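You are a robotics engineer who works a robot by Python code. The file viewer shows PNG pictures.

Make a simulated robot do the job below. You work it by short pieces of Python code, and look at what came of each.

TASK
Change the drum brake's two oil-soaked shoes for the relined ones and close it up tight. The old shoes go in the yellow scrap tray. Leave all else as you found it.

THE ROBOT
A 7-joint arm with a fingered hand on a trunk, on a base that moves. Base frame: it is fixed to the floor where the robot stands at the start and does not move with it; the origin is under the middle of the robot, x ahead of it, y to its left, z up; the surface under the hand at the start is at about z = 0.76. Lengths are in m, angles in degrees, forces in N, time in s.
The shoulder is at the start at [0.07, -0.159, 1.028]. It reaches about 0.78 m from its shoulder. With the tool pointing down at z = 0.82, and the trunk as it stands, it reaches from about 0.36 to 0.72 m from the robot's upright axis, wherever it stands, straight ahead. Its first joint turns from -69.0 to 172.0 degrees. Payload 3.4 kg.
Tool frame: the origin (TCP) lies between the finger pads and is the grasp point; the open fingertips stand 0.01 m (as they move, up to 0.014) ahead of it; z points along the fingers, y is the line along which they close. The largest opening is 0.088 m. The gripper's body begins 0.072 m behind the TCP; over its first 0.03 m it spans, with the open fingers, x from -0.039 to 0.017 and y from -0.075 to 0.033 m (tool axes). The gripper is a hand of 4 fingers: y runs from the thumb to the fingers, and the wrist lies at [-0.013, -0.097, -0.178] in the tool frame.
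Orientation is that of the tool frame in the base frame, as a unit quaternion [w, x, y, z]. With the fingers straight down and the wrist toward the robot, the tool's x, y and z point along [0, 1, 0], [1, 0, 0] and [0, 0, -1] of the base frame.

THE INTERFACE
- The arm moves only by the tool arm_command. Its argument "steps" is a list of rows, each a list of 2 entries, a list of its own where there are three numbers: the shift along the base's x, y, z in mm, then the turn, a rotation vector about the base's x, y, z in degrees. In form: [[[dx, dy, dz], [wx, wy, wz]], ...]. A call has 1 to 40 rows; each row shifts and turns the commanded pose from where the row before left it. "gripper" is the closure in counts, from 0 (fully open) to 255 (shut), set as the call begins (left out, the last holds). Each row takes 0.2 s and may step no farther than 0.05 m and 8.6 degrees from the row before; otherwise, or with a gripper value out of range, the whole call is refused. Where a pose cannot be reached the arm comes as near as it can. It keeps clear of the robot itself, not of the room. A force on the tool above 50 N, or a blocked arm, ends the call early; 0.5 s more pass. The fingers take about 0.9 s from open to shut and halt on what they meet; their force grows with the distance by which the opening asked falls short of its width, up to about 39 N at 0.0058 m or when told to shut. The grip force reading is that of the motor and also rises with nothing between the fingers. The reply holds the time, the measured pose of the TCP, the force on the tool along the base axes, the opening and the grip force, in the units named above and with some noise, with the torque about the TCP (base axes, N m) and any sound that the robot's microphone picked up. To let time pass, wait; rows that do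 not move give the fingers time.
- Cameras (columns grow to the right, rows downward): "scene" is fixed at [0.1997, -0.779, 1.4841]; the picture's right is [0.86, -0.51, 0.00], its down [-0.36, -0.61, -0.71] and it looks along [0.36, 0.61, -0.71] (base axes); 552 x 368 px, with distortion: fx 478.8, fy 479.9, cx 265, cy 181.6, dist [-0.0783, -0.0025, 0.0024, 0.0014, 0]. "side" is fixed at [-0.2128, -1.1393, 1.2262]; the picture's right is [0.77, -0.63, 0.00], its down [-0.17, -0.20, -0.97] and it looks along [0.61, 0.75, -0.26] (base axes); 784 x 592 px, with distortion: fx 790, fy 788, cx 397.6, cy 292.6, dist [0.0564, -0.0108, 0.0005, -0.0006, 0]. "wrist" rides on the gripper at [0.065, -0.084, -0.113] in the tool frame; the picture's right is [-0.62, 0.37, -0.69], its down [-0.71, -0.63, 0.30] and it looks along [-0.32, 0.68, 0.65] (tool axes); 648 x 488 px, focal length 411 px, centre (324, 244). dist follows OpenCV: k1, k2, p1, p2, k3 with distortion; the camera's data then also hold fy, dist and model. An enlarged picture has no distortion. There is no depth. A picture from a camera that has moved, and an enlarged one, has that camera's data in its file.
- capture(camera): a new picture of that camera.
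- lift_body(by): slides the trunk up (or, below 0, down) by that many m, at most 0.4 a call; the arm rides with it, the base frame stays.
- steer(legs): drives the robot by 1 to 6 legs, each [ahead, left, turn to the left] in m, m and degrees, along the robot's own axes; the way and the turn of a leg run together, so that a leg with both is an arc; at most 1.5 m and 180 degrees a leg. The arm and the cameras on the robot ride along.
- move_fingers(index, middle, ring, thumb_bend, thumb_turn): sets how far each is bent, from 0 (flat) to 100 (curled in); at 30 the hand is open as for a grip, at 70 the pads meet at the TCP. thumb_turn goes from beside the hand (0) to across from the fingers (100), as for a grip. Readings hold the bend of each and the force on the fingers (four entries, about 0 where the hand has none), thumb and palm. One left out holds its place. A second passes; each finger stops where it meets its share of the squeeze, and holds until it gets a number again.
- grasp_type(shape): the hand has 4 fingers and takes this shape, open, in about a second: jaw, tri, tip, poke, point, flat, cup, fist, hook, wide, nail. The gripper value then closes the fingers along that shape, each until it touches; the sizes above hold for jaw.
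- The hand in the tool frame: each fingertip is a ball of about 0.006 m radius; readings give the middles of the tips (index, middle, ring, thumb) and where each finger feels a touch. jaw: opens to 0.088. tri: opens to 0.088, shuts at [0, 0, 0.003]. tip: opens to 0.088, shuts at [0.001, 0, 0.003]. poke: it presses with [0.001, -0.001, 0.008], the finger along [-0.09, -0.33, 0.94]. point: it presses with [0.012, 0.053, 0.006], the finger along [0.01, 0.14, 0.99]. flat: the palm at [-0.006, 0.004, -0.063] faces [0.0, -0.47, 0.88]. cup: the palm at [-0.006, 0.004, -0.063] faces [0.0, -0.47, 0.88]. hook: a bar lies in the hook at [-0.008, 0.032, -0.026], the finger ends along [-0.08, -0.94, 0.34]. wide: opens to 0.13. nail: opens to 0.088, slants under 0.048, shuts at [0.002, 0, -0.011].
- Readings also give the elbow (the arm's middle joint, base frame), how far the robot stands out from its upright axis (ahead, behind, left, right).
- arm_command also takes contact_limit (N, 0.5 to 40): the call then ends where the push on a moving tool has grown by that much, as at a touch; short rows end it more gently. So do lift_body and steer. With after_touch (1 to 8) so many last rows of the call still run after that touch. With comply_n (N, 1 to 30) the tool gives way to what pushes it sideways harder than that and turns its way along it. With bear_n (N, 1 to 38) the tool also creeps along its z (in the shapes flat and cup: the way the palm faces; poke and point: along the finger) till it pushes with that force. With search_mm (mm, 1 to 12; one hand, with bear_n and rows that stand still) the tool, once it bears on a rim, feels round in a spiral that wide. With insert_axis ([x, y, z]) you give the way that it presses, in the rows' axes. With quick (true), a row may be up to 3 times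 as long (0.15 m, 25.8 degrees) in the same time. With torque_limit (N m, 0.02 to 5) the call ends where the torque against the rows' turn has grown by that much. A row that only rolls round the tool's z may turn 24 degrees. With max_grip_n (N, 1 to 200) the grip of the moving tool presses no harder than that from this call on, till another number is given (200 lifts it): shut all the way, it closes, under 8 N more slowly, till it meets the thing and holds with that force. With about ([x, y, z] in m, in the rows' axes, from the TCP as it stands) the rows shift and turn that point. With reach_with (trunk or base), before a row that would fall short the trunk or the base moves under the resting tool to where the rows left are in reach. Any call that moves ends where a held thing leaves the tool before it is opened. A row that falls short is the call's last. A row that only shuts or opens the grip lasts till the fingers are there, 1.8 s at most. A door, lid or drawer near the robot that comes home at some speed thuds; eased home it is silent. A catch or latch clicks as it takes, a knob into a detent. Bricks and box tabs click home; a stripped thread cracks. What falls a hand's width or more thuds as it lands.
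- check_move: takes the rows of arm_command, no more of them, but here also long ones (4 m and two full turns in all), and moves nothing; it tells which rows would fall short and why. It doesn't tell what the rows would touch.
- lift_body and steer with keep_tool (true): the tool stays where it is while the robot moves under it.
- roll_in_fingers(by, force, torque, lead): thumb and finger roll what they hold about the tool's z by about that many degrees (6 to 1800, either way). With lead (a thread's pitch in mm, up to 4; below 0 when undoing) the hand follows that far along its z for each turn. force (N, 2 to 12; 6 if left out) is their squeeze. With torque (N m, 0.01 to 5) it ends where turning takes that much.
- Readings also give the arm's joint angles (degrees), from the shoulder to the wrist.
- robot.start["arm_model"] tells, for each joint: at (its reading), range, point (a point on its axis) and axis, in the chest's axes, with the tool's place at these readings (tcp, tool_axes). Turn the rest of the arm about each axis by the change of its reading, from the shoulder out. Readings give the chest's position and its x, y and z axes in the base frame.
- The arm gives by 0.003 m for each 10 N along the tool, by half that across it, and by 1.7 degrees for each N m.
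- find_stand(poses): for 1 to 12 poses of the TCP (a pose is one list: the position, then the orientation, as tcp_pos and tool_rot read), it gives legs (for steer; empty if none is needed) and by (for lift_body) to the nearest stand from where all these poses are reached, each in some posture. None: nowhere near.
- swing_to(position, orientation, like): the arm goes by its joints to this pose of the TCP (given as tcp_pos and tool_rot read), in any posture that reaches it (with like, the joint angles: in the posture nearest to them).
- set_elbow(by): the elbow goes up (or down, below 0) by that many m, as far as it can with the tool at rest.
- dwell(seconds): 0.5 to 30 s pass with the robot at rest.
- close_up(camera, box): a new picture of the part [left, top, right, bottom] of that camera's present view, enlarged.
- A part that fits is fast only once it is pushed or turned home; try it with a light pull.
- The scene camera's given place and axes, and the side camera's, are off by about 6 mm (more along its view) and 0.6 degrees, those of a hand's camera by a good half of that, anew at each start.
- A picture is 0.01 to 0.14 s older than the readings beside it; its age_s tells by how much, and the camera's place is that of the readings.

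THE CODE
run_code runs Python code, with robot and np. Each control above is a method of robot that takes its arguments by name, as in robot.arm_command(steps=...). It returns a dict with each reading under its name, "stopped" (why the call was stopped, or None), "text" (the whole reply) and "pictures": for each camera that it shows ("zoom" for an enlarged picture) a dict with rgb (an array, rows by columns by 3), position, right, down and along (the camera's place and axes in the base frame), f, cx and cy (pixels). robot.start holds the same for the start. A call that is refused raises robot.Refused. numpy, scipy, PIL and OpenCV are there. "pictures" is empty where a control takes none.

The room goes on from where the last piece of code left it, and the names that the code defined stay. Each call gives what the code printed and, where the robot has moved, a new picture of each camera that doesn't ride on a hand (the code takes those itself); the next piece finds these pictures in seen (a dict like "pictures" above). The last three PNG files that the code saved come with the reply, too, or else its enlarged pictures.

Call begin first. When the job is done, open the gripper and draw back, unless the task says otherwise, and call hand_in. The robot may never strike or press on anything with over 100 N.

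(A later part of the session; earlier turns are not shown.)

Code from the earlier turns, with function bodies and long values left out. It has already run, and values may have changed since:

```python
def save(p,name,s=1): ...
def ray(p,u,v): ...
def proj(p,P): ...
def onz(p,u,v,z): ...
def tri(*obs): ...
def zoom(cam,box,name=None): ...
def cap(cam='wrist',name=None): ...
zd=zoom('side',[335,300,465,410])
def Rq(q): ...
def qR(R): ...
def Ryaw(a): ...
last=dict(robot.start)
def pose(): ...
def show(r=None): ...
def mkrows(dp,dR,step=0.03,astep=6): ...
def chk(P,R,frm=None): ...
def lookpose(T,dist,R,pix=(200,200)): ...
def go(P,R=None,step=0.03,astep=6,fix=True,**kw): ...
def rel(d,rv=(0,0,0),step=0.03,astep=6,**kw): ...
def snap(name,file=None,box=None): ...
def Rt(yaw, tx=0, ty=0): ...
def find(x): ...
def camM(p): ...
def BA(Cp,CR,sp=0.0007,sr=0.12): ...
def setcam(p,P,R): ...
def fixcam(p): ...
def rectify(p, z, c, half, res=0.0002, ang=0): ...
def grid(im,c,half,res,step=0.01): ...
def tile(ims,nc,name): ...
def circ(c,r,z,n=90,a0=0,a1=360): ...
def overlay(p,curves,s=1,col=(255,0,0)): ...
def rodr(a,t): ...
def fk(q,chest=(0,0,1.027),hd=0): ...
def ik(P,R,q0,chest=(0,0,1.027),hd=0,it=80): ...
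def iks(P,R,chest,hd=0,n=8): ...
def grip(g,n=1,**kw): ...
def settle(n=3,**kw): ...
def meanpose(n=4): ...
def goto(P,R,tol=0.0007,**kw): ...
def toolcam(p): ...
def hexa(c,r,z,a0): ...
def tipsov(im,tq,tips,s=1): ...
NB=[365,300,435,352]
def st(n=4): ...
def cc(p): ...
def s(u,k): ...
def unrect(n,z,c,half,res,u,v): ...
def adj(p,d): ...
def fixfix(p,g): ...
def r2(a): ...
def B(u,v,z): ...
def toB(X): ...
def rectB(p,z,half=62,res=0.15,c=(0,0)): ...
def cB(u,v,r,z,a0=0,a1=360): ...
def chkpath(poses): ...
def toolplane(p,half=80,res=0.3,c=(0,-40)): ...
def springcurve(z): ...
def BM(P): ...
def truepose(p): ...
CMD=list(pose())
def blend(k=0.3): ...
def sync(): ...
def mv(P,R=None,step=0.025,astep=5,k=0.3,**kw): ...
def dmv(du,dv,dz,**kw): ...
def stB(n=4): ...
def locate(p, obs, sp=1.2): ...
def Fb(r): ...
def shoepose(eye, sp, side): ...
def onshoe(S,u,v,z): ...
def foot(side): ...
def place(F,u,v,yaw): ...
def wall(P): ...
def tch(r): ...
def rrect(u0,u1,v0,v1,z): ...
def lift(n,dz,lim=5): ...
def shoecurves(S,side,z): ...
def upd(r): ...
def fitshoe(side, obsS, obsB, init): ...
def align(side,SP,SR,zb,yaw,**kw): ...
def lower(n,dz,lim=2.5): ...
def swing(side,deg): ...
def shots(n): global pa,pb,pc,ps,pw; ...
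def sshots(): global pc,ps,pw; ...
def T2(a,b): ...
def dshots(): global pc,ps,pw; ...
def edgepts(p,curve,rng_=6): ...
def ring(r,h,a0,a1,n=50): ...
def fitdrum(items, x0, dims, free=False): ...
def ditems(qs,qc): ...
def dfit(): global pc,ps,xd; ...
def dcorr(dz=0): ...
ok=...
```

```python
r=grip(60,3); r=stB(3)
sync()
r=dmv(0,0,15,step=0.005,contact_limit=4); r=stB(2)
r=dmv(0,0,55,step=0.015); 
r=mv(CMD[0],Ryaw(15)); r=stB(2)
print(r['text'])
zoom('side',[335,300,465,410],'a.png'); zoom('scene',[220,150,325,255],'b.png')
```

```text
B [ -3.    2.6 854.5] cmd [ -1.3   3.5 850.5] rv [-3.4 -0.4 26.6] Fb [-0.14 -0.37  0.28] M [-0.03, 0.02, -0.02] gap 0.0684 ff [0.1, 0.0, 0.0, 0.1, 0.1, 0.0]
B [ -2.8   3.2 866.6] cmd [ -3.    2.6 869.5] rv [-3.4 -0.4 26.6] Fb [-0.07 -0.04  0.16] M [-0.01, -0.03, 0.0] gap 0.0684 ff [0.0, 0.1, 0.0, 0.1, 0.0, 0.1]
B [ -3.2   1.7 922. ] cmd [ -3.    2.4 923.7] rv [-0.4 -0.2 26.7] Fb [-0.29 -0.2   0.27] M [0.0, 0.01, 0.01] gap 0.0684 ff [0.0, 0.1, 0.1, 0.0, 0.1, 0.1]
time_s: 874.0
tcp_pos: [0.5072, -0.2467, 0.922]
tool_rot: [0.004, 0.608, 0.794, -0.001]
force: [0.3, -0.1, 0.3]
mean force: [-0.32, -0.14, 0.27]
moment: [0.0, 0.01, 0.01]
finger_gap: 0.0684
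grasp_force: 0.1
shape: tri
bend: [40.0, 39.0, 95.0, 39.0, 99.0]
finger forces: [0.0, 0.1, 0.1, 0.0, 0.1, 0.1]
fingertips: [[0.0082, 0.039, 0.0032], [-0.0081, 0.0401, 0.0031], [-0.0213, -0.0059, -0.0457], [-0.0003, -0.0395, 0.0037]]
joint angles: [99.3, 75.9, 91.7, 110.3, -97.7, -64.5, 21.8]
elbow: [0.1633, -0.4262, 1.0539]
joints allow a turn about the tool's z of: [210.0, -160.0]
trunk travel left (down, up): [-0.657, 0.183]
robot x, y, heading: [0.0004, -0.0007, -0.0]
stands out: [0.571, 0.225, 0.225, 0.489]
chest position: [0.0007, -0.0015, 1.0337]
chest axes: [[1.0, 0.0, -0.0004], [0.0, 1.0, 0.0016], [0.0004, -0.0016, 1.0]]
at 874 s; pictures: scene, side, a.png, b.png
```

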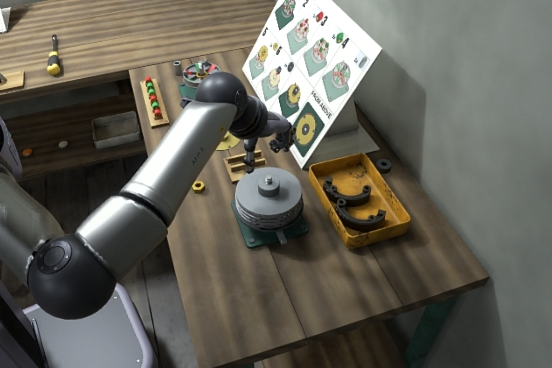

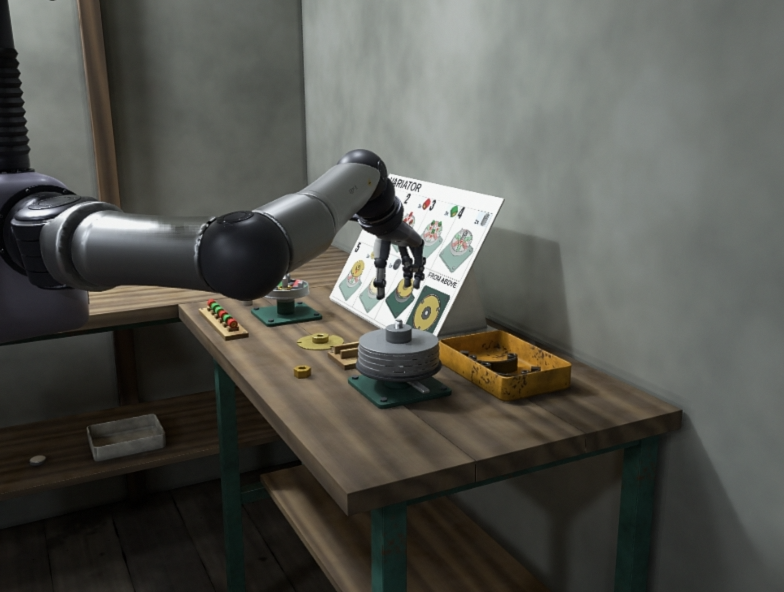

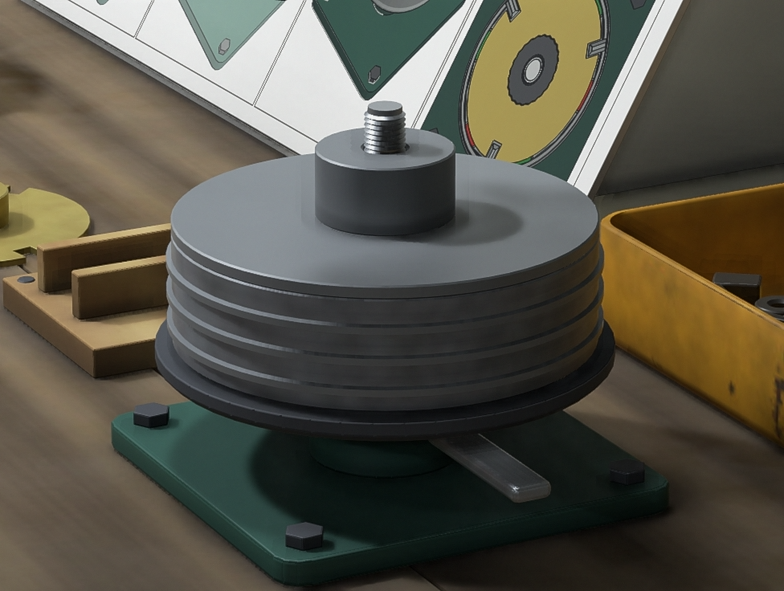

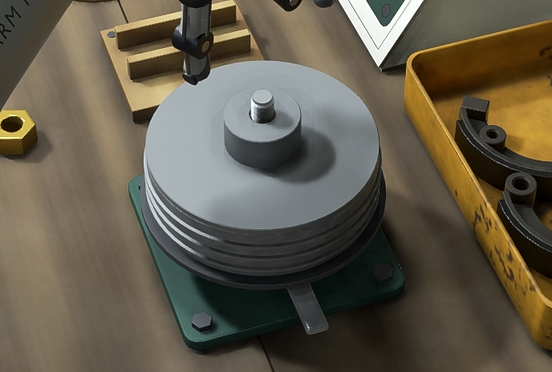

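```python
for y in (0,60,-60):
    print(y, chkpath([((0.46,-0.18,0.93),Ryaw((y+15)/2)),((0.4236,-0.1075,0.90),Ryaw(y)),((0.4236,-0.1075,0.83),Ryaw(y)),((0.4236,-0.1075,0.772),Ryaw(y))]))
save(robot.start['pictures']['scene'],'a.png')
save(zd,'b.png')
zoom('scene',[180,170,220,200],'c.png')
```

```text
0 every row is in reach
60 every row is in reach
-60 every row is in reach
at 874 s; pictures: scene, side, a.png, b.png, c.png
```

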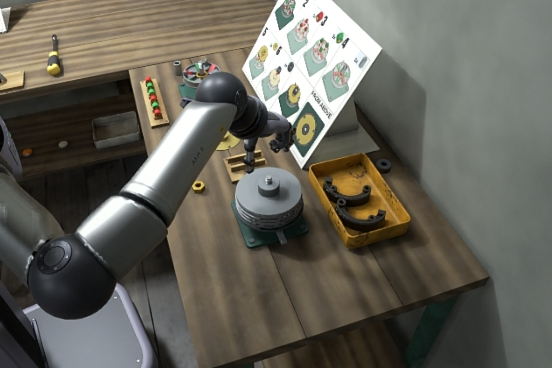

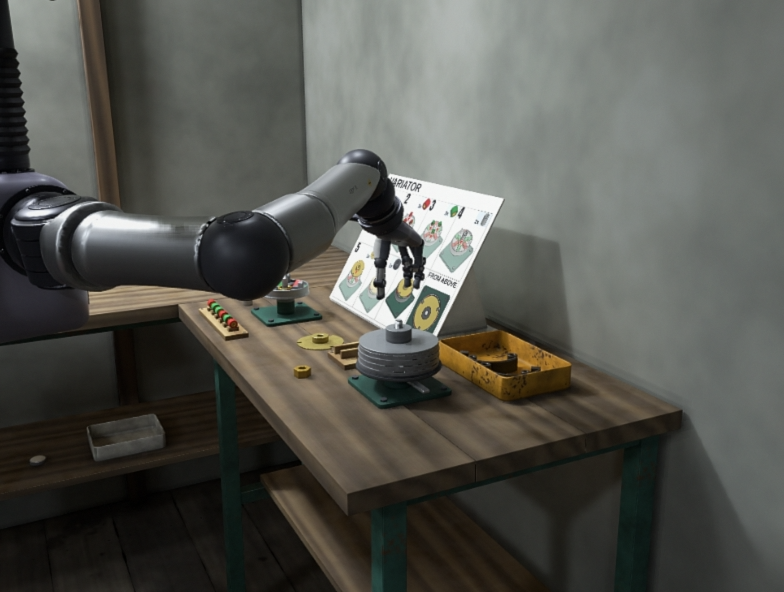

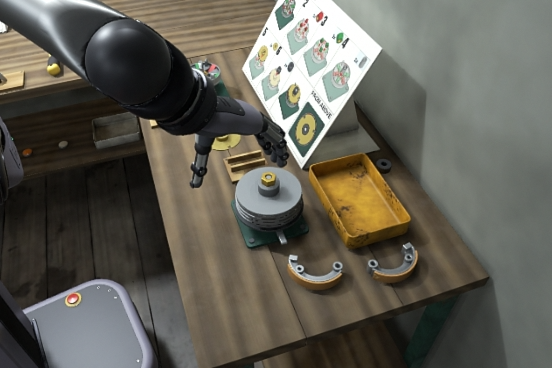

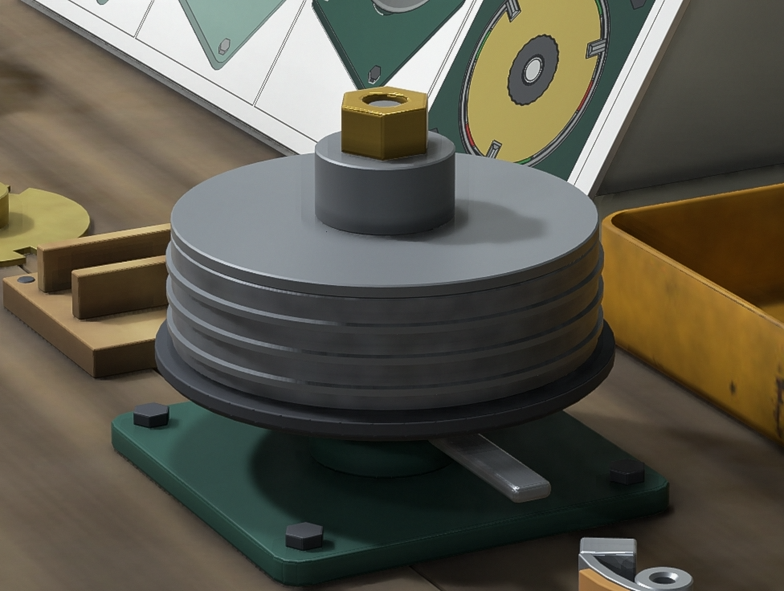

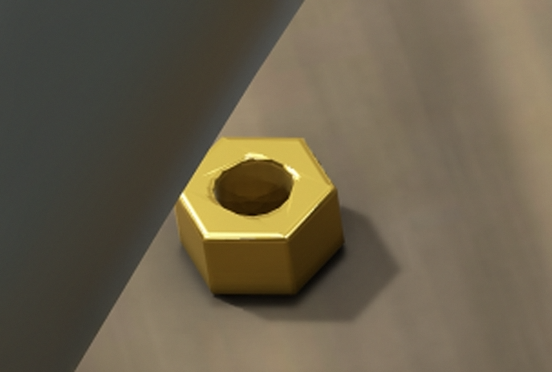

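```python
p=zoom('scene',[180,170,220,200]); q=fixfix(p,'scene')
C=np.array([onz(q,u,v,0.7735) for u,v in [(220,139),(304,139),(337,187),(288,238),(204,238),(177,190)]])
c=C.mean(0);print(c,np.linalg.norm(C-c,axis=1),np.degrees(np.arctan2(*(C-c)[:,1::-1].T)))
r=upd(robot.grasp_type(shape='tip'))
r=grip(130,3)
r=mv((0.46,-0.18,0.93),Ryaw(30))
r=mv((0.4236,-0.1075,0.90),Ryaw(30))
r=mv((0.4236,-0.1075,0.83),Ryaw(30)); r=stB(2); print(r['text'])
snap('nut1','a.png')
```

```text
[ 0.4243 -0.1095  0.7735] [0.0134 0.0134 0.0135 0.0132 0.0135 0.0129] [  91.0568   28.0664  -29.3804  -90.4492 -152.8607  151.234 ]
B [-111.8  122.1  829.1] cmd [-112.7  121.5  829.7] rv [-0.1 -0.1 41.6] Fb [-0.68  0.2   0.19] M [-0.01, -0.01, 0.02] gap 0.0422 ff [0.0, 0.0, 0.1, 0.0, 0.0, 0.0]
time_s: 880.7
tcp_pos: [0.425, -0.1069, 0.8291]
tool_rot: [0.001, 0.5, 0.866, 0.0]
force: [0.9, 0.4, 0.0]
mean force: [-0.63, 0.33, 0.19]
moment: [-0.01, -0.01, 0.02]
finger_gap: 0.0422
grasp_force: 0.0
shape: tip
bend: [50.0, 93.0, 95.0, 51.0, 100.0]
finger forces: [0.0, 0.0, 0.1, 0.0, 0.0, 0.0]
fingertips: [[0.0011, 0.0278, 0.0035], [-0.006, -0.0021, -0.0392], [-0.0207, -0.006, -0.0469], [-0.0003, -0.0284, 0.0028]]
joint angles: [92.5, 70.3, 82.0, 133.9, -117.4, -55.7, 42.0]
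elbow: [0.1949, -0.4119, 1.0322]
joints allow a turn about the tool's z of: [130.0, -210.0]
trunk travel left (down, up): [-0.657, 0.183]
robot x, y, heading: [0.0004, -0.0007, -0.0]
stands out: [0.468, 0.225, 0.225, 0.477]
chest position: [-0.0006, -0.0027, 1.0312]
chest axes: [[1.0, 0.0, -0.0003], [0.0, 1.0, 0.0014], [0.0003, -0.0014, 1.0]]
at 881 s; pictures: scene, side, a.png
```

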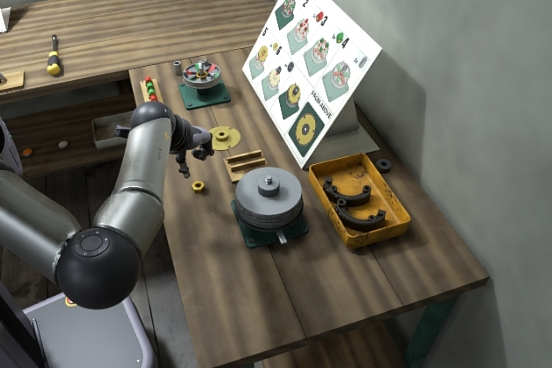

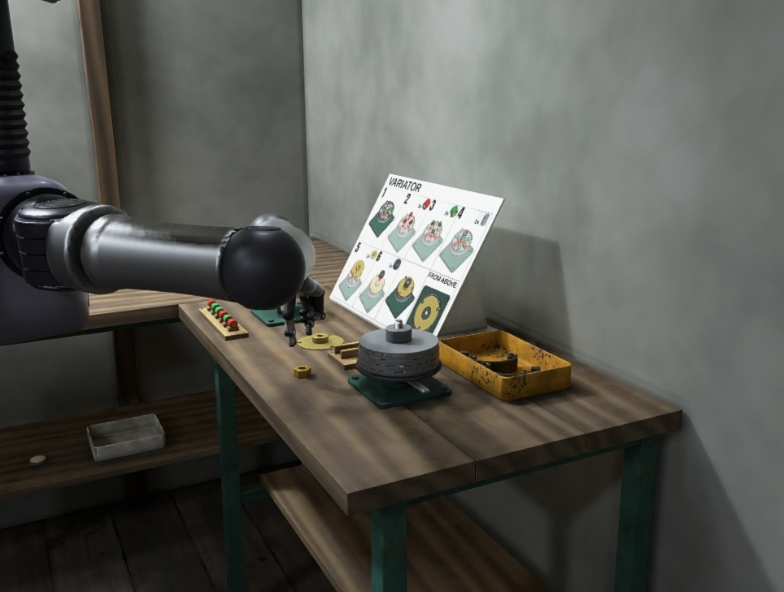

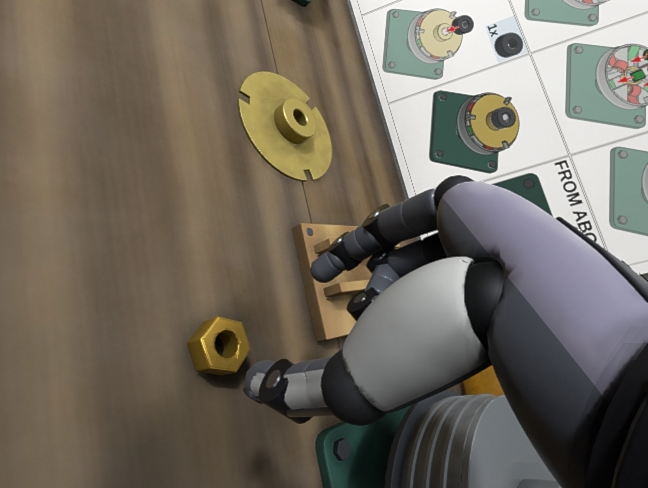

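```python
r=mv((0.4240,-0.1085,0.795),Ryaw(59.6)); r=stB(3); print(r['tcp_pos'])
p=snap('nut2',box=[180,200,440,440]); q=fixcam(p)
im=overlay(q,[hexa((0.4243,-0.1095),0.0133,0.7735,29.6),hexa((0.4243,-0.1095),0.0133,0.760,29.6)],1)
from PIL import Image
Image.fromarray(im).save('a.png'); print(im.shape)
```

```text
B [-112.1  120.8  795.8] cmd [-112.3  120.5  795.3] rv [ 0.  0. 71.] Fb [-0.16 -0.16 -0.13] M [0.04, 0.01, 0.02] gap 0.0422 ff [0.0, 0.0, 0.0, 0.1, 0.1, 0.0]
[0.4245, -0.1081, 0.7958]
(488, 648, 3)
at 883 s; pictures: scene, side, a.png
```

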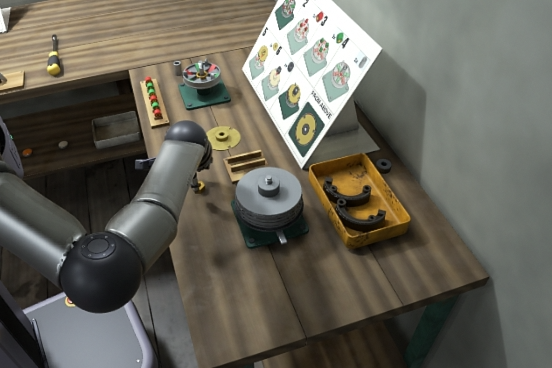

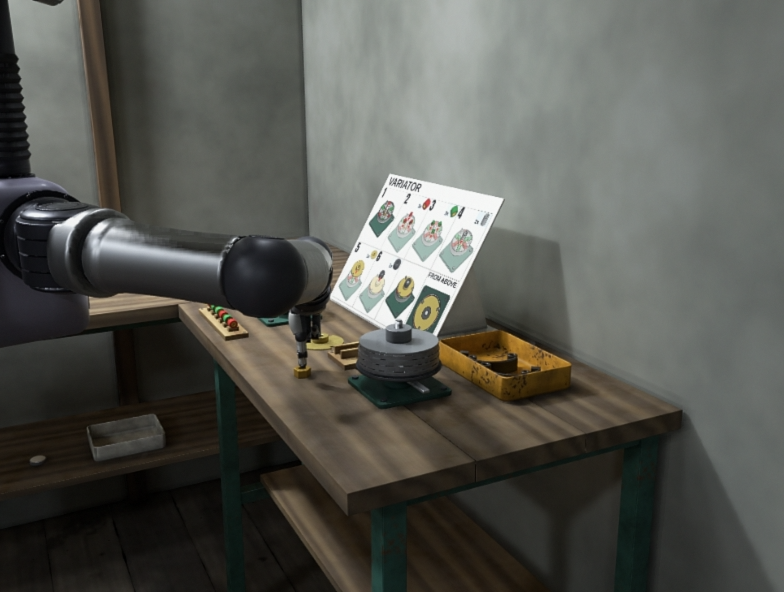

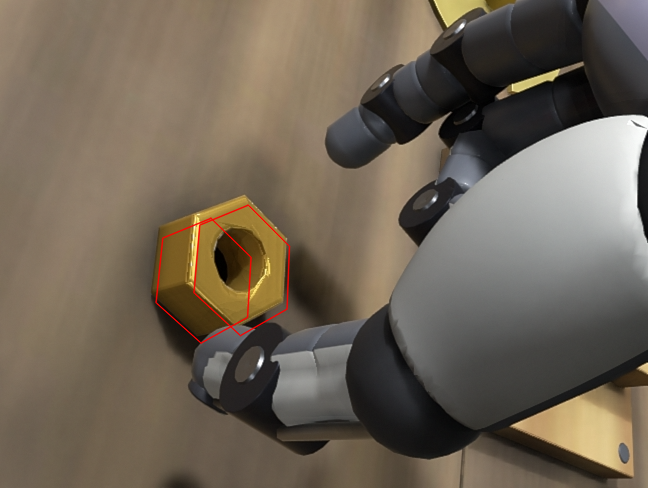

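```python
C=np.array([onz(q,u,v,0.7735) for u,v in [(246,196),(288,240),(284,299),(237,325),(192,280),(196,214)]])
c=C.mean(0);print(c,np.linalg.norm(C-c,axis=1),np.degrees(np.arctan2(*(C-c)[:,1::-1].T)))
NC=c[:2]
off=Ryaw(59.6).apply([0.0004,0,0])
r=mv((NC[0]-off[0],NC[1]-off[1],0.780),Ryaw(59.6),step=0.008); r=stB(2); print(r['tcp_pos'])
r=mv((NC[0]-off[0],NC[1]-off[1],0.7718),Ryaw(59.6),step=0.003,contact_limit=3); r=stB(3); print(r['tcp_pos'])
p=snap('nut3',box=[180,200,440,440]); 
im=overlay(toolcam(p),[hexa((0,0),0.0133,-0.002,0),hexa((0,0),0.0133,0.0115,0)],1)
Image.fromarray(im).save('a.png')
zoom('side',[270,335,340,390],'b.png')
```

```text
[ 0.4236 -0.1077  0.7735] [0.0132 0.0133 0.0132 0.0133 0.013  0.0136] [  89.278    26.5615  -30.371   -91.1525 -151.8514  149.6929]
B [-112.3  121.6  779.7] cmd [-112.5  121.2  779.9] rv [ 0.  0. 71.] Fb [-0.01 -0.15  0.24] M [-0.02, -0.02, -0.02] gap 0.0422 ff [0.1, 0.1, 0.0, 0.0, 0.0, 0.0]
[0.4244, -0.1073, 0.7797]
B [-113.4  121.   771.7] cmd [-112.9  120.9  771.8] rv [-0.1  0.1 71.5] Fb [-0.02 -0.27  0.04] M [0.04, -0.03, -0.01] gap 0.0422 ff [0.0, 0.0, 0.0, 0.1, 0.1, 0.1]
[0.4232, -0.1077, 0.7717]
at 886 s; pictures: scene, side, a.png, b.png
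```

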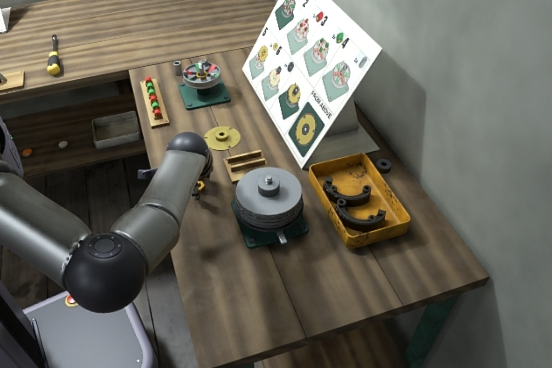

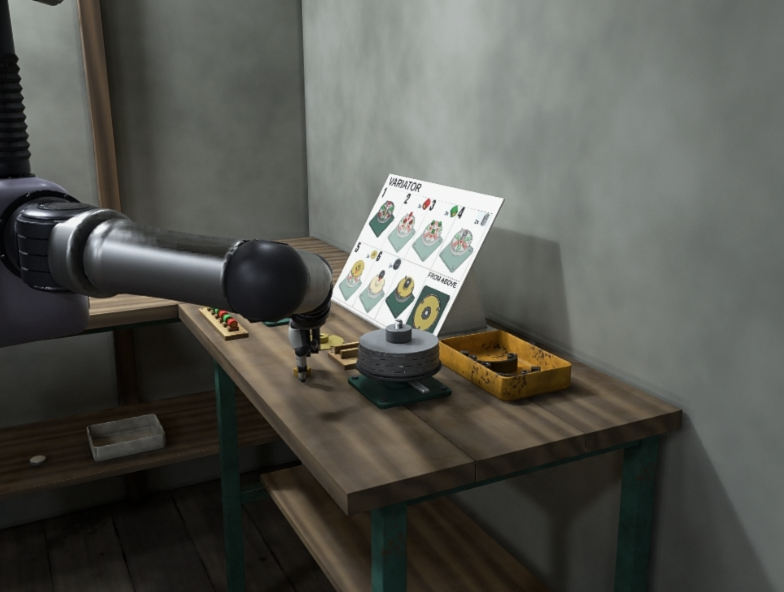

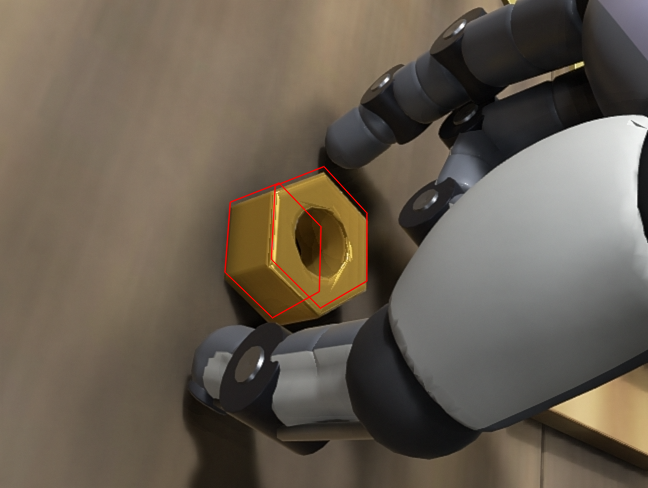

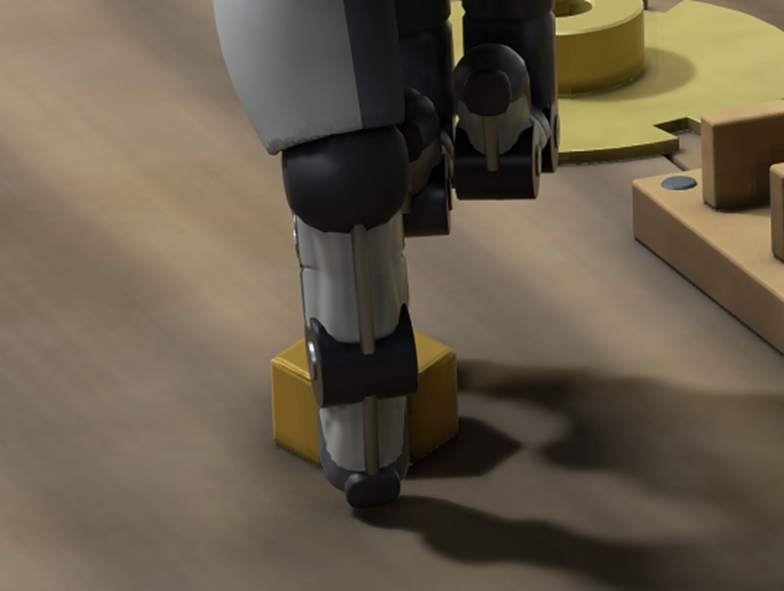

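```python
r=grip(165,2); r=grip(255,1,max_grip_n=9); r=stB(4); print(tch(r), r['fingertips'])
r=dmv(0,0,4,step=0.002); r=stB(2)
r=dmv(0,0,30,step=0.008); r=stB(2); print(tch(r))
p=snap('nut4',box=[180,200,440,440]); 
im=overlay(toolcam(p),[hexa((0,0),0.0133,-0.002,0),hexa((0,0),0.0133,0.0115,0)],1)
Image.fromarray(im).save('a.png')
zoom('side',[270,320,340,375],'b.png')
```

```text
B [-113.3  121.   771.6] cmd [-112.9  120.9  771.8] rv [-0.1  0.1 71.5] Fb [ 0.09  0.06 -0.23] M [-0.02, -0.03, 0.0] gap 0.0195 ff [8.5, 0.0, 0.0, 0.0, 8.5, 0.0]
[[-0.5, 11.2, 2.6], None, None, [0.2, -13.2, 2.3]] [[-0.0001, 0.0141, 0.0032], [-0.0073, -0.0013, -0.0486], [-0.0211, -0.0032, -0.0548], [-0.0002, -0.0172, 0.0023]]
B [-113.8  122.3  774.1] cmd [-112.9  120.9  775.8] rv [-0.1  0.1 71.5] Fb [ 0.22  0.06 -0.29] M [-0.03, -0.01, -0.04] gap 0.0195 ff [8.5, 0.0, 0.0, 0.1, 8.5, 0.0]
B [-112.7  121.6  805.7] cmd [-112.9  120.9  805.8] rv [-0.1  0.1 71.3] Fb [ 0.56  0.2  -0.77] M [0.0, -0.01, -0.01] gap 0.0195 ff [8.4, 0.0, 0.0, 0.0, 8.5, 0.0]
[[-0.2, 10.9, 3.3], None, None, [0.3, -12.9, 2.5]]
at 893 s; pictures: scene, side, a.png, b.png
```

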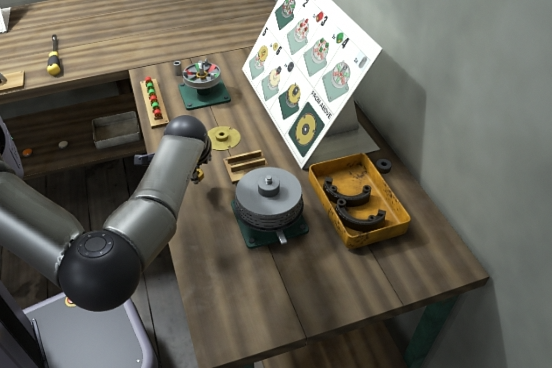

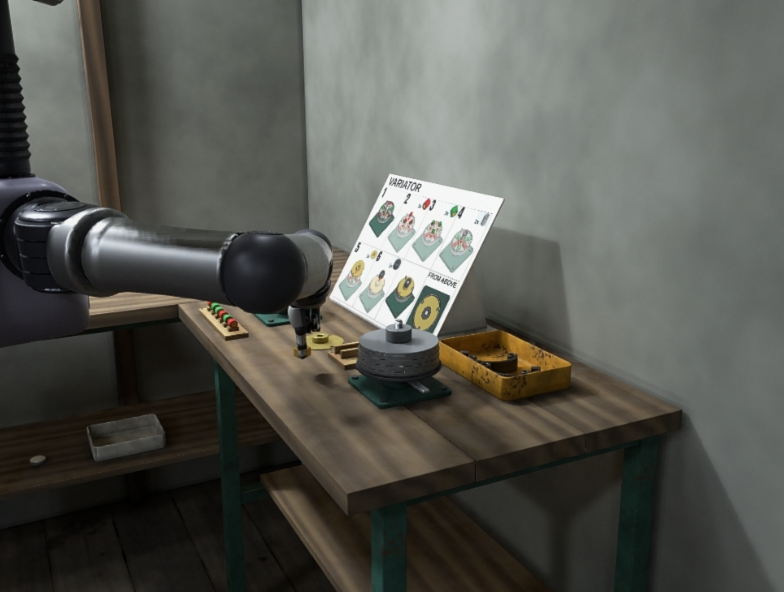

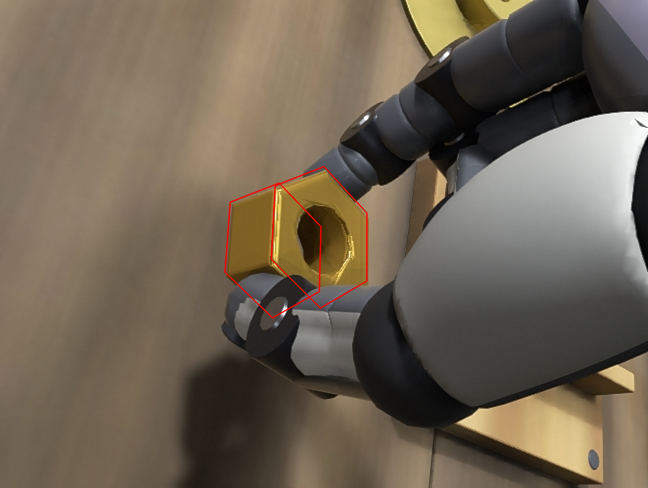

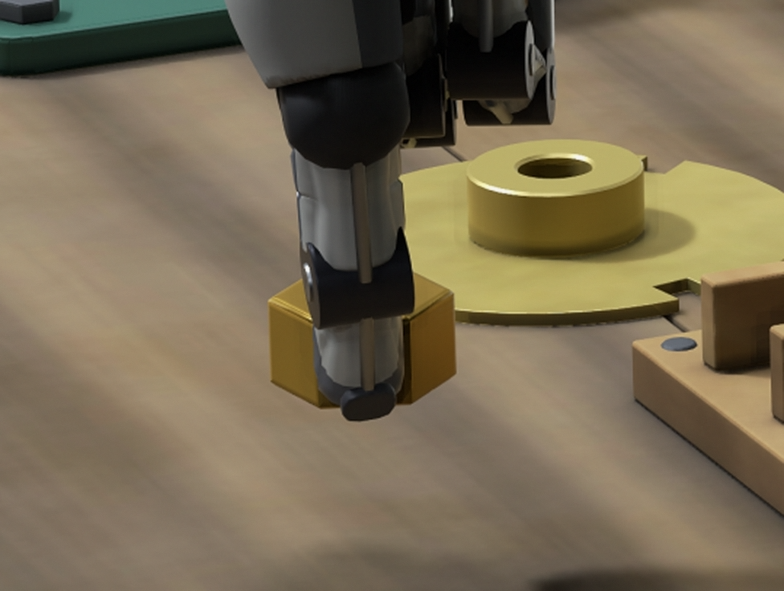

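```python
r=mv((0.4236,-0.1077,0.915),Ryaw(59.6),step=0.02)
print(chkpath([((0.510,-0.249,0.915),Ryaw(30)),((0.510,-0.249,0.87),Ryaw(30))]))
r=mv((0.510,-0.249,0.915),Ryaw(30),step=0.02)
r=mv((0.510,-0.249,0.892),Ryaw(30),step=0.008); r=stB(3); print(r['tcp_pos'],tch(r),r['joint angles'])
AX=B(0,0,0)[:2]; print(AX)
def nutlook():
    P,R=pose()
    cur=lambda z:[R.apply(hexa((0,-0.0005),0.0133,zz,0))+P for zz in (-0.002,0.0115)]
    stud=[circ(AX,0.005,0.8723),circ(AX,0.0195,0.860)]
    p=snap('nut5',box=[180,200,440,440]); qw=fixcam(p)
    a=overlay(qw,cur(0)+stud,1); Image.fromarray(a).save('a.png')
    p=zoom('side',NB); qs=fixfix(p,'side'); Image.fromarray(overlay(qs,cur(0)+stud,1)).save('b.png')
    p=zoom('scene',[245,160,295,195]); qc=fixfix(p,'scene'); Image.fromarray(overlay(qc,cur(0)+stud,1)).save('c.png')
    return qw,qs,qc
qw,qs,qc=nutlook()
```

```text
every row is in reach
B [  0.2   0.6 892.4] cmd [  0.1   0.2 892.1] rv [-0.1  0.2 41.6] Fb [ 0.25  0.08 -0.34] M [0.01, 0.03, -0.04] gap 0.0192 ff [8.4, 0.0, 0.1, 0.0, 8.4, 0.0]
[0.5103, -0.2485, 0.8924] [[0.2, 11.4, 2.5], None, None, [0.2, -12.4, 1.4]] [103.6, 75.8, 80.9, 105.3, -85.4, -56.4, -0.8]
[ 0.51  -0.249]
at 899 s; pictures: scene, side, a.png, b.png, c.png
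```

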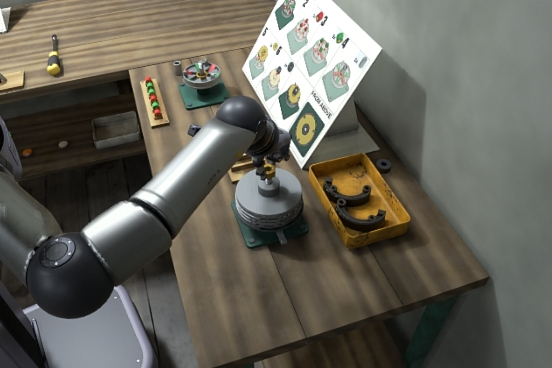

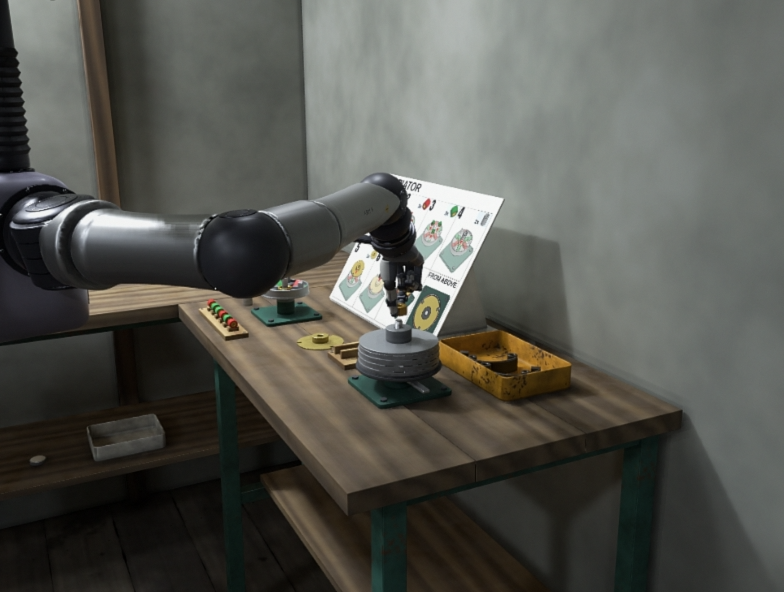

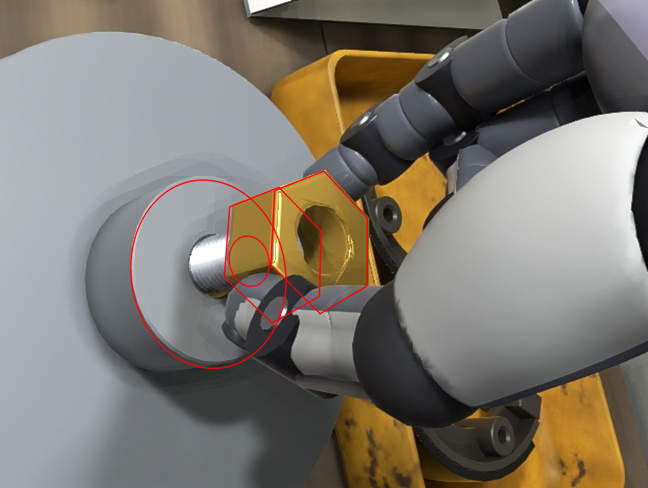

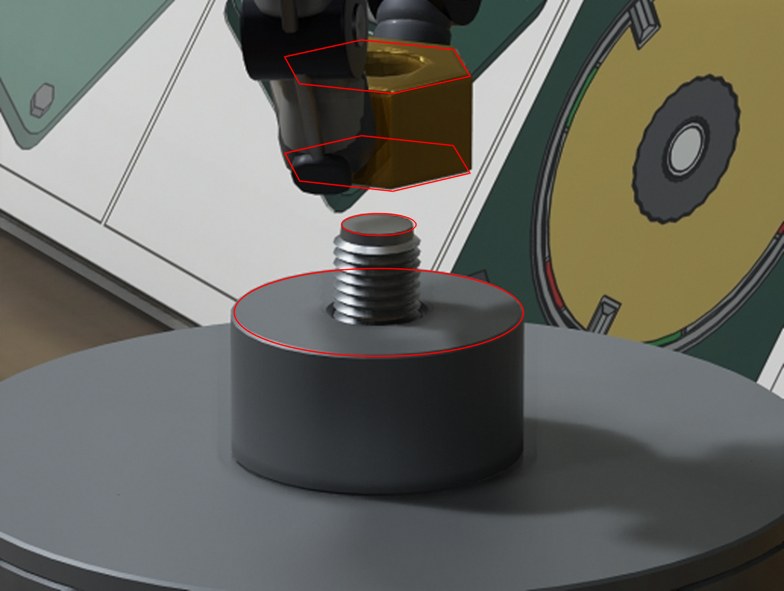

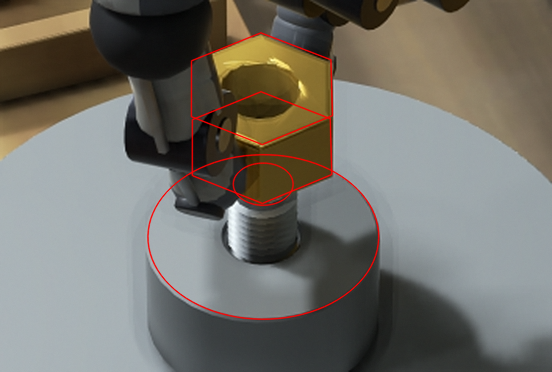

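```python
r=dmv(0,0,-6,step=0.002,contact_limit=3); r=stB(2)
ok=lower(6,1.5,lim=1.2)
qw,qs,qc=nutlook()
```

```text
B [  0.7   0.7 886. ] cmd [  0.1   0.2 886.1] rv [-0.1  0.2 41.6] Fb [ 0.06 -0.23 -0.34] M [-0.03, -0.01, 0.05] gap 0.0186 ff [8.0, 0.0, 0.0, 0.1, 7.9, 0.0]
B [  0.1   0.7 884.3] cmd [  0.1   0.2 884.6] rv [-0.1  0.2 41.6] Fb [ 0.01 -0.11 -0.89] M [-0.01, 0.0, 0.0] gap 0.0183 ff [8.0, 0.0, 0.0, 0.1, 8.0, 0.0]
    [[0.2, 12.0, 4.0], None, None, [0.1, -12.6, 2.3]]
B [  0.9  -0.6 882.3] cmd [  0.1   0.2 883.1] rv [-0.1  0.2 41.6] Fb [ 0.02  0.18 -0.38] M [-0.02, 0.0, 0.0] gap 0.0177 ff [8.3, 0.1, 0.0, 0.1, 8.3, 0.0]
    [[0.2, 11.6, 4.0], None, None, [0.6, -13.5, 2.7]]
B [  1.   -0.1 881.6] cmd [  0.1   0.2 881.6] rv [-0.1  0.2 41.6] Fb [ 0.43 -0.02  0.05] M [-0.02, -0.03, 0.0] gap 0.0177 ff [8.6, 0.1, 0.1, 0.0, 8.1, 0.0]
    [[0.2, 11.4, 4.7], None, None, [0.2, -13.1, 2.4]]
B [  0.1   0.8 881.2] cmd [  0.1   0.2 880.1] rv [-0.1  0.1 41.6] Fb [1.33 0.85 2.37] M [-0.02, -0.02, 0.02] gap 0.0176 ff [9.7, 0.0, 0.0, 0.0, 8.0, 0.0]
    [[-0.3, 12.2, 3.9], None, None, [0.1, -12.1, 2.1]]
at 906 s; pictures: scene, side, a.png, b.png, c.png
```

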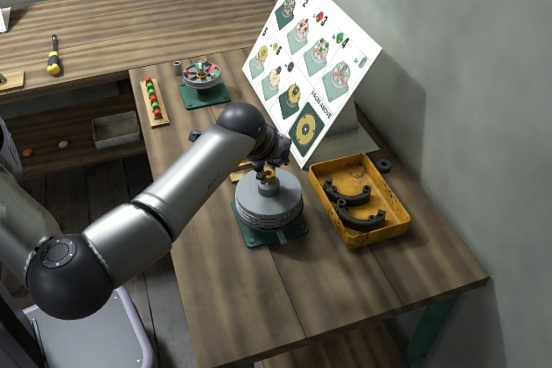

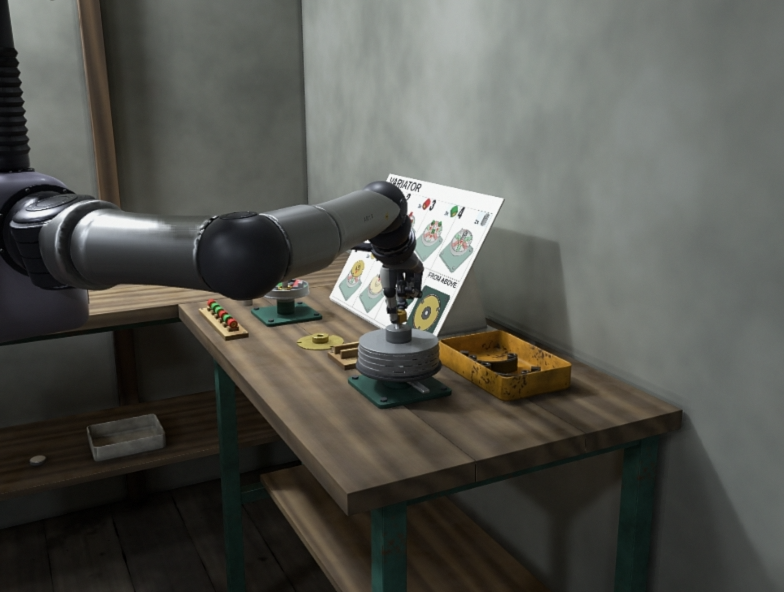

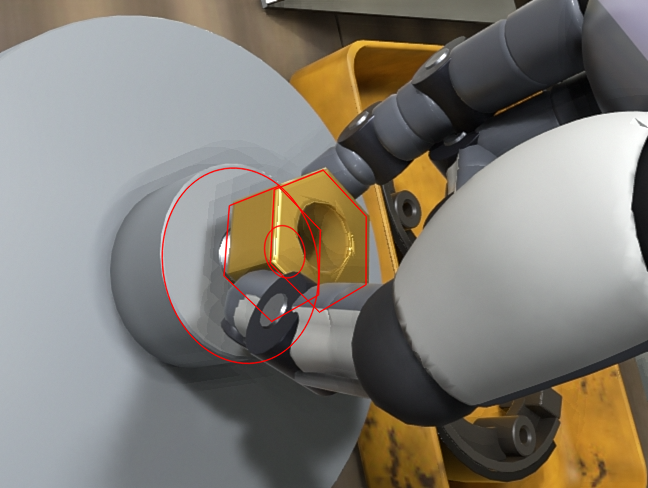

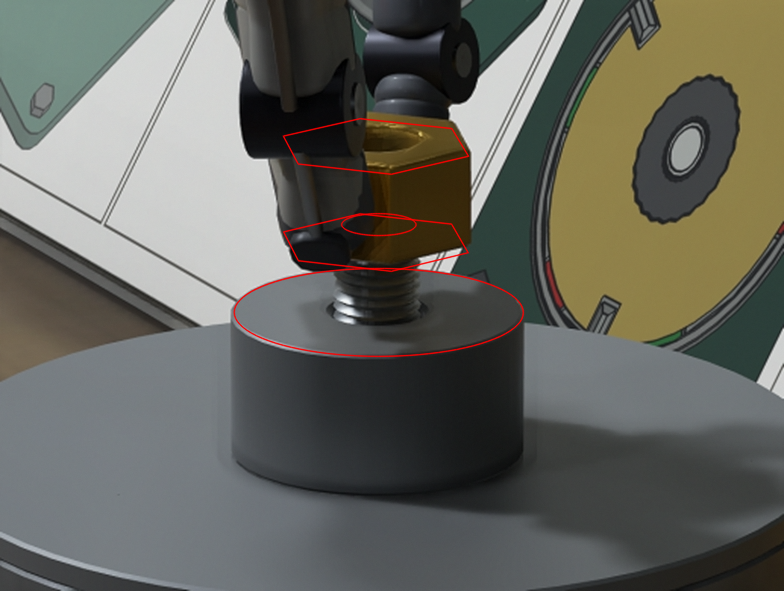

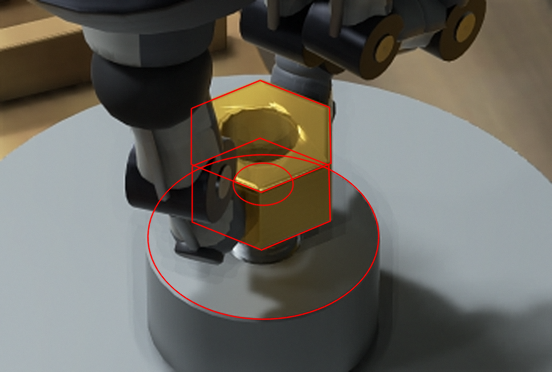

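```python
P=pose()[0]
print(chkpath([(P,Ryaw(y)) for y in (0,-30,-60,-90,-120)]))
print(chkpath([(P,Ryaw(y)) for y in (60,90,120,150)]))
print(last['joint angles'],last['text'].split('joints allow')[1][:50])
r=dmv(0.3,0.2,-0.2); r=stB(4)
yaw=30
def turnto(y1,push=3.0,stepd=15):
    global yaw
    r=last
    while abs(yaw-y1)>0.1:
        d=np.clip(y1-yaw,-stepd,stepd); yaw+=d
        F=np.array(r['mean force']) if 'mean force' in r else np.array([0,0,push])
        dP=np.r_[np.clip(0.15*F[:2],-0.4,0.4)*(np.abs(F[:2])>0.5), np.clip(0.2*(F[2]-push),-0.6,0.6)+1.5*d/360]*1e-3
        r=mv(CMD[0]+dP,Ryaw(yaw),astep=4,k=0,torque_limit=0.3)
        r=stB(3)
        if r['stopped'] or abs(r['moment'][2])>0.2: break
turnto(-30)
qw,qs,qc=nutlook()
```

```text
every row is in reach
every row is in reach
[102.8, 76.1, 79.9, 105.6, -86.1, -54.6, -0.9]  a turn about the tool's z of: [180.0, -150.0]
tru
B [  0.    0.9 880.8] cmd [  0.4   0.4 879.9] rv [-0.2  0.  41.6] Fb [1.32 1.08 3.48] M [0.02, -0.03, 0.01] gap 0.0176 ff [10.1, 0.0, 0.0, 0.1, 7.9, 0.1]
B [  0.3   0.2 878.2] cmd [  0.6   0.6 880. ] rv [ 0.2 -0.1 26.5] Fb [ 0.77  0.36 -0.58] M [-0.01, 0.03, 0.0] gap 0.0171 ff [8.8, 0.0, 0.0, 0.1, 8.3, 0.0]
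B [  0.7   0.2 877.8] cmd [  0.7   0.6 879.3] rv [ 0.1 -0.2 11.5] Fb [ 0.49  0.1  -0.42] M [0.03, -0.03, 0.0] gap 0.0171 ff [8.6, 0.0, 0.1, 0.1, 8.4, 0.1]
B [  0.8   0.3 876.9] cmd [  0.7   0.6 878.6] rv [ 0.2 -0.  -3.5] Fb [ 0.34  1.47 -2.44] M [-0.02, -0.02, 0.06] gap 0.0172 ff [8.5, 0.0, 0.1, 0.0, 8.0, 0.0]
B [  1.    0.7 876.6] cmd [  0.7   0.8 878. ] rv [  0.2   0.1 -18.4] Fb [ 0.36 -0.33 -0.81] M [-0.01, -0.06, 0.01] gap 0.0172 ff [8.7, 0.0, 0.0, 0.0, 8.3, 0.0]
at 915 s; pictures: scene, side, a.png, b.png, c.png
```

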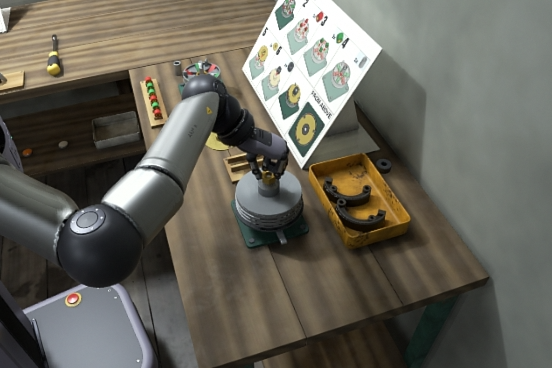

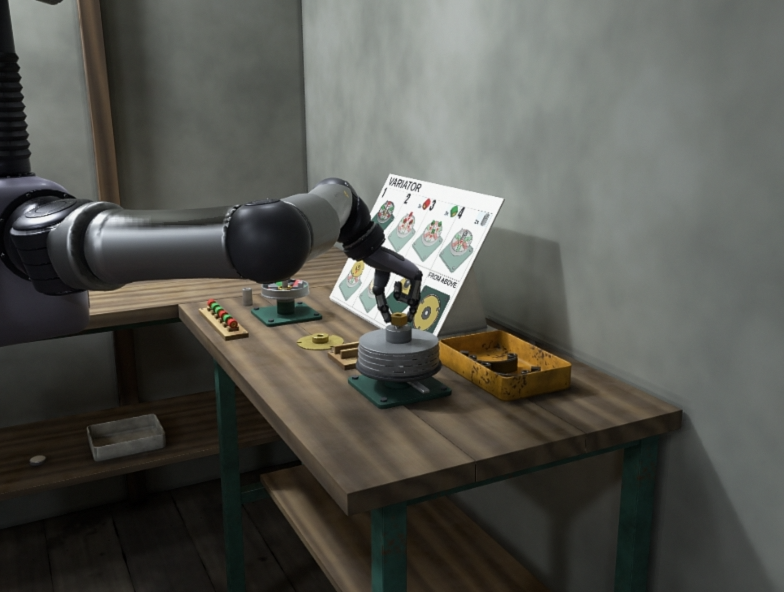

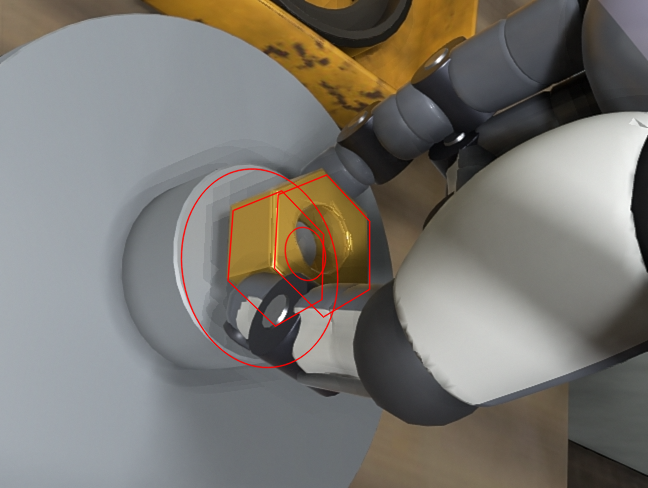

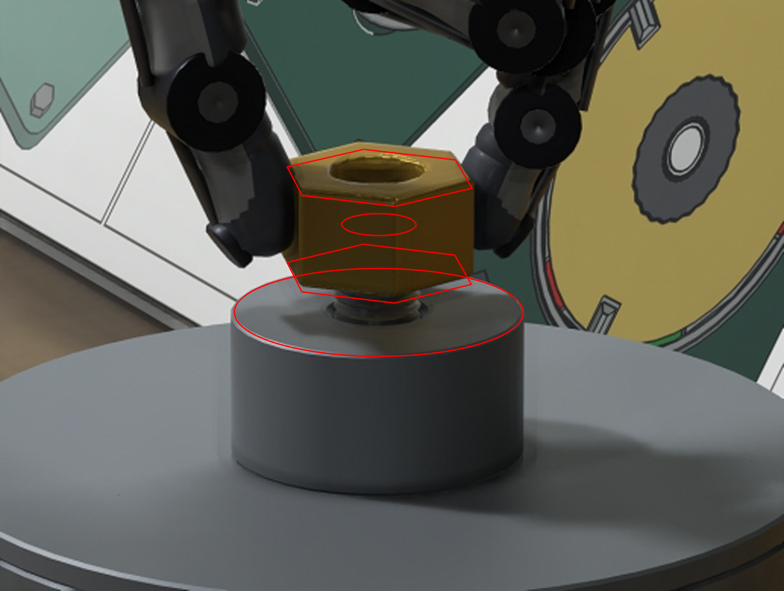

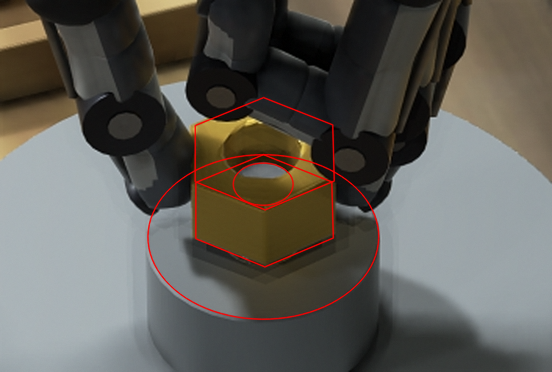

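```python
r=stB(3)
turnto(-90,push=2.5)
print(last['joint angles'],last['elbow'])
z0=CMD[0][2]
for i in range(3):
    r=dmv(0,0,0.8); r=stB(3)
    if r['mean force'][2]<-2.5: break
r=mv(np.r_[CMD[0][:2],z0+0.0005],k=0); r=stB(3)
zoom('side',NB,'b.png');snap('n6','a.png',box=[180,200,440,440])
```

```text
B [  1.    0.7 876.6] cmd [  0.7   0.8 878. ] rv [  0.2   0.1 -18.4] Fb [ 0.26 -0.38 -0.8 ] M [0.01, -0.03, 0.0] gap 0.0172 ff [8.6, 0.0, 0.1, 0.1, 8.3, 0.0]
B [ -0.8   1.7 876. ] cmd [  0.7   0.8 877.3] rv [  0.    0.  -33.4] Fb [ 2.92 -1.66  2.06] M [-0.03, -0.01, 0.0] gap 0.0186 ff [10.3, 0.0, 0.0, 0.0, 7.4, 0.1]
B [ -0.7   1.4 875.7] cmd [  1.2   0.6 877.2] rv [  0.3   0.1 -48.6] Fb [ 0.79 -1.82  2.57] M [0.0, -0.01, 0.02] gap 0.0192 ff [10.3, 0.0, 0.1, 0.1, 8.4, 0.0]
B [ -0.5   1.2 876. ] cmd [  1.2   0.3 877.1] rv [  0.1   0.2 -63.3] Fb [ 0.01 -2.2   0.41] M [0.0, -0.01, 0.05] gap 0.0192 ff [9.9, 0.1, 0.1, 0.1, 8.0, 0.0]
B [  1.3   0.1 874.9] cmd [  1.3  -0.  876.6] rv [  0.2   0.2 -78.2] Fb [-1.45 -0.88  1.84] M [0.0, 0.03, 0.04] gap 0.0193 ff [9.5, 0.0, 0.1, 0.0, 9.0, 0.0]
[108.1, 45.8, 69.9, 95.0, -104.2, -108.6, 133.4] [0.2779, -0.3407, 1.0877]
B [  1.1  -0.2 875.2] cmd [  1.3  -0.  877.4] rv [  0.2   0.2 -78.2] Fb [-0.63  0.13 -0.02] M [0.02, 0.0, 0.02] gap 0.0193 ff [8.7, 0.0, 0.0, 0.0, 8.9, 0.0]
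B [  1.4   0.3 876.7] cmd [  1.3  -0.  878.2] rv [  0.2   0.2 -78.2] Fb [-0.52  0.77 -4.28] M [0.01, 0.02, 0.02] gap 0.0196 ff [7.1, 0.0, 0.1, 0.0, 8.3, 0.0]
B [  1.4   0.2 876.2] cmd [  1.3  -0.  877.1] rv [  0.2   0.2 -78.2] Fb [-0.62  1.17 -1.89] M [-0.01, -0.01, 0.03] gap 0.0191 ff [7.7, 0.0, 0.0, 0.0, 8.8, 0.1]
at 927 s; pictures: scene, side, b.png, a.png
```

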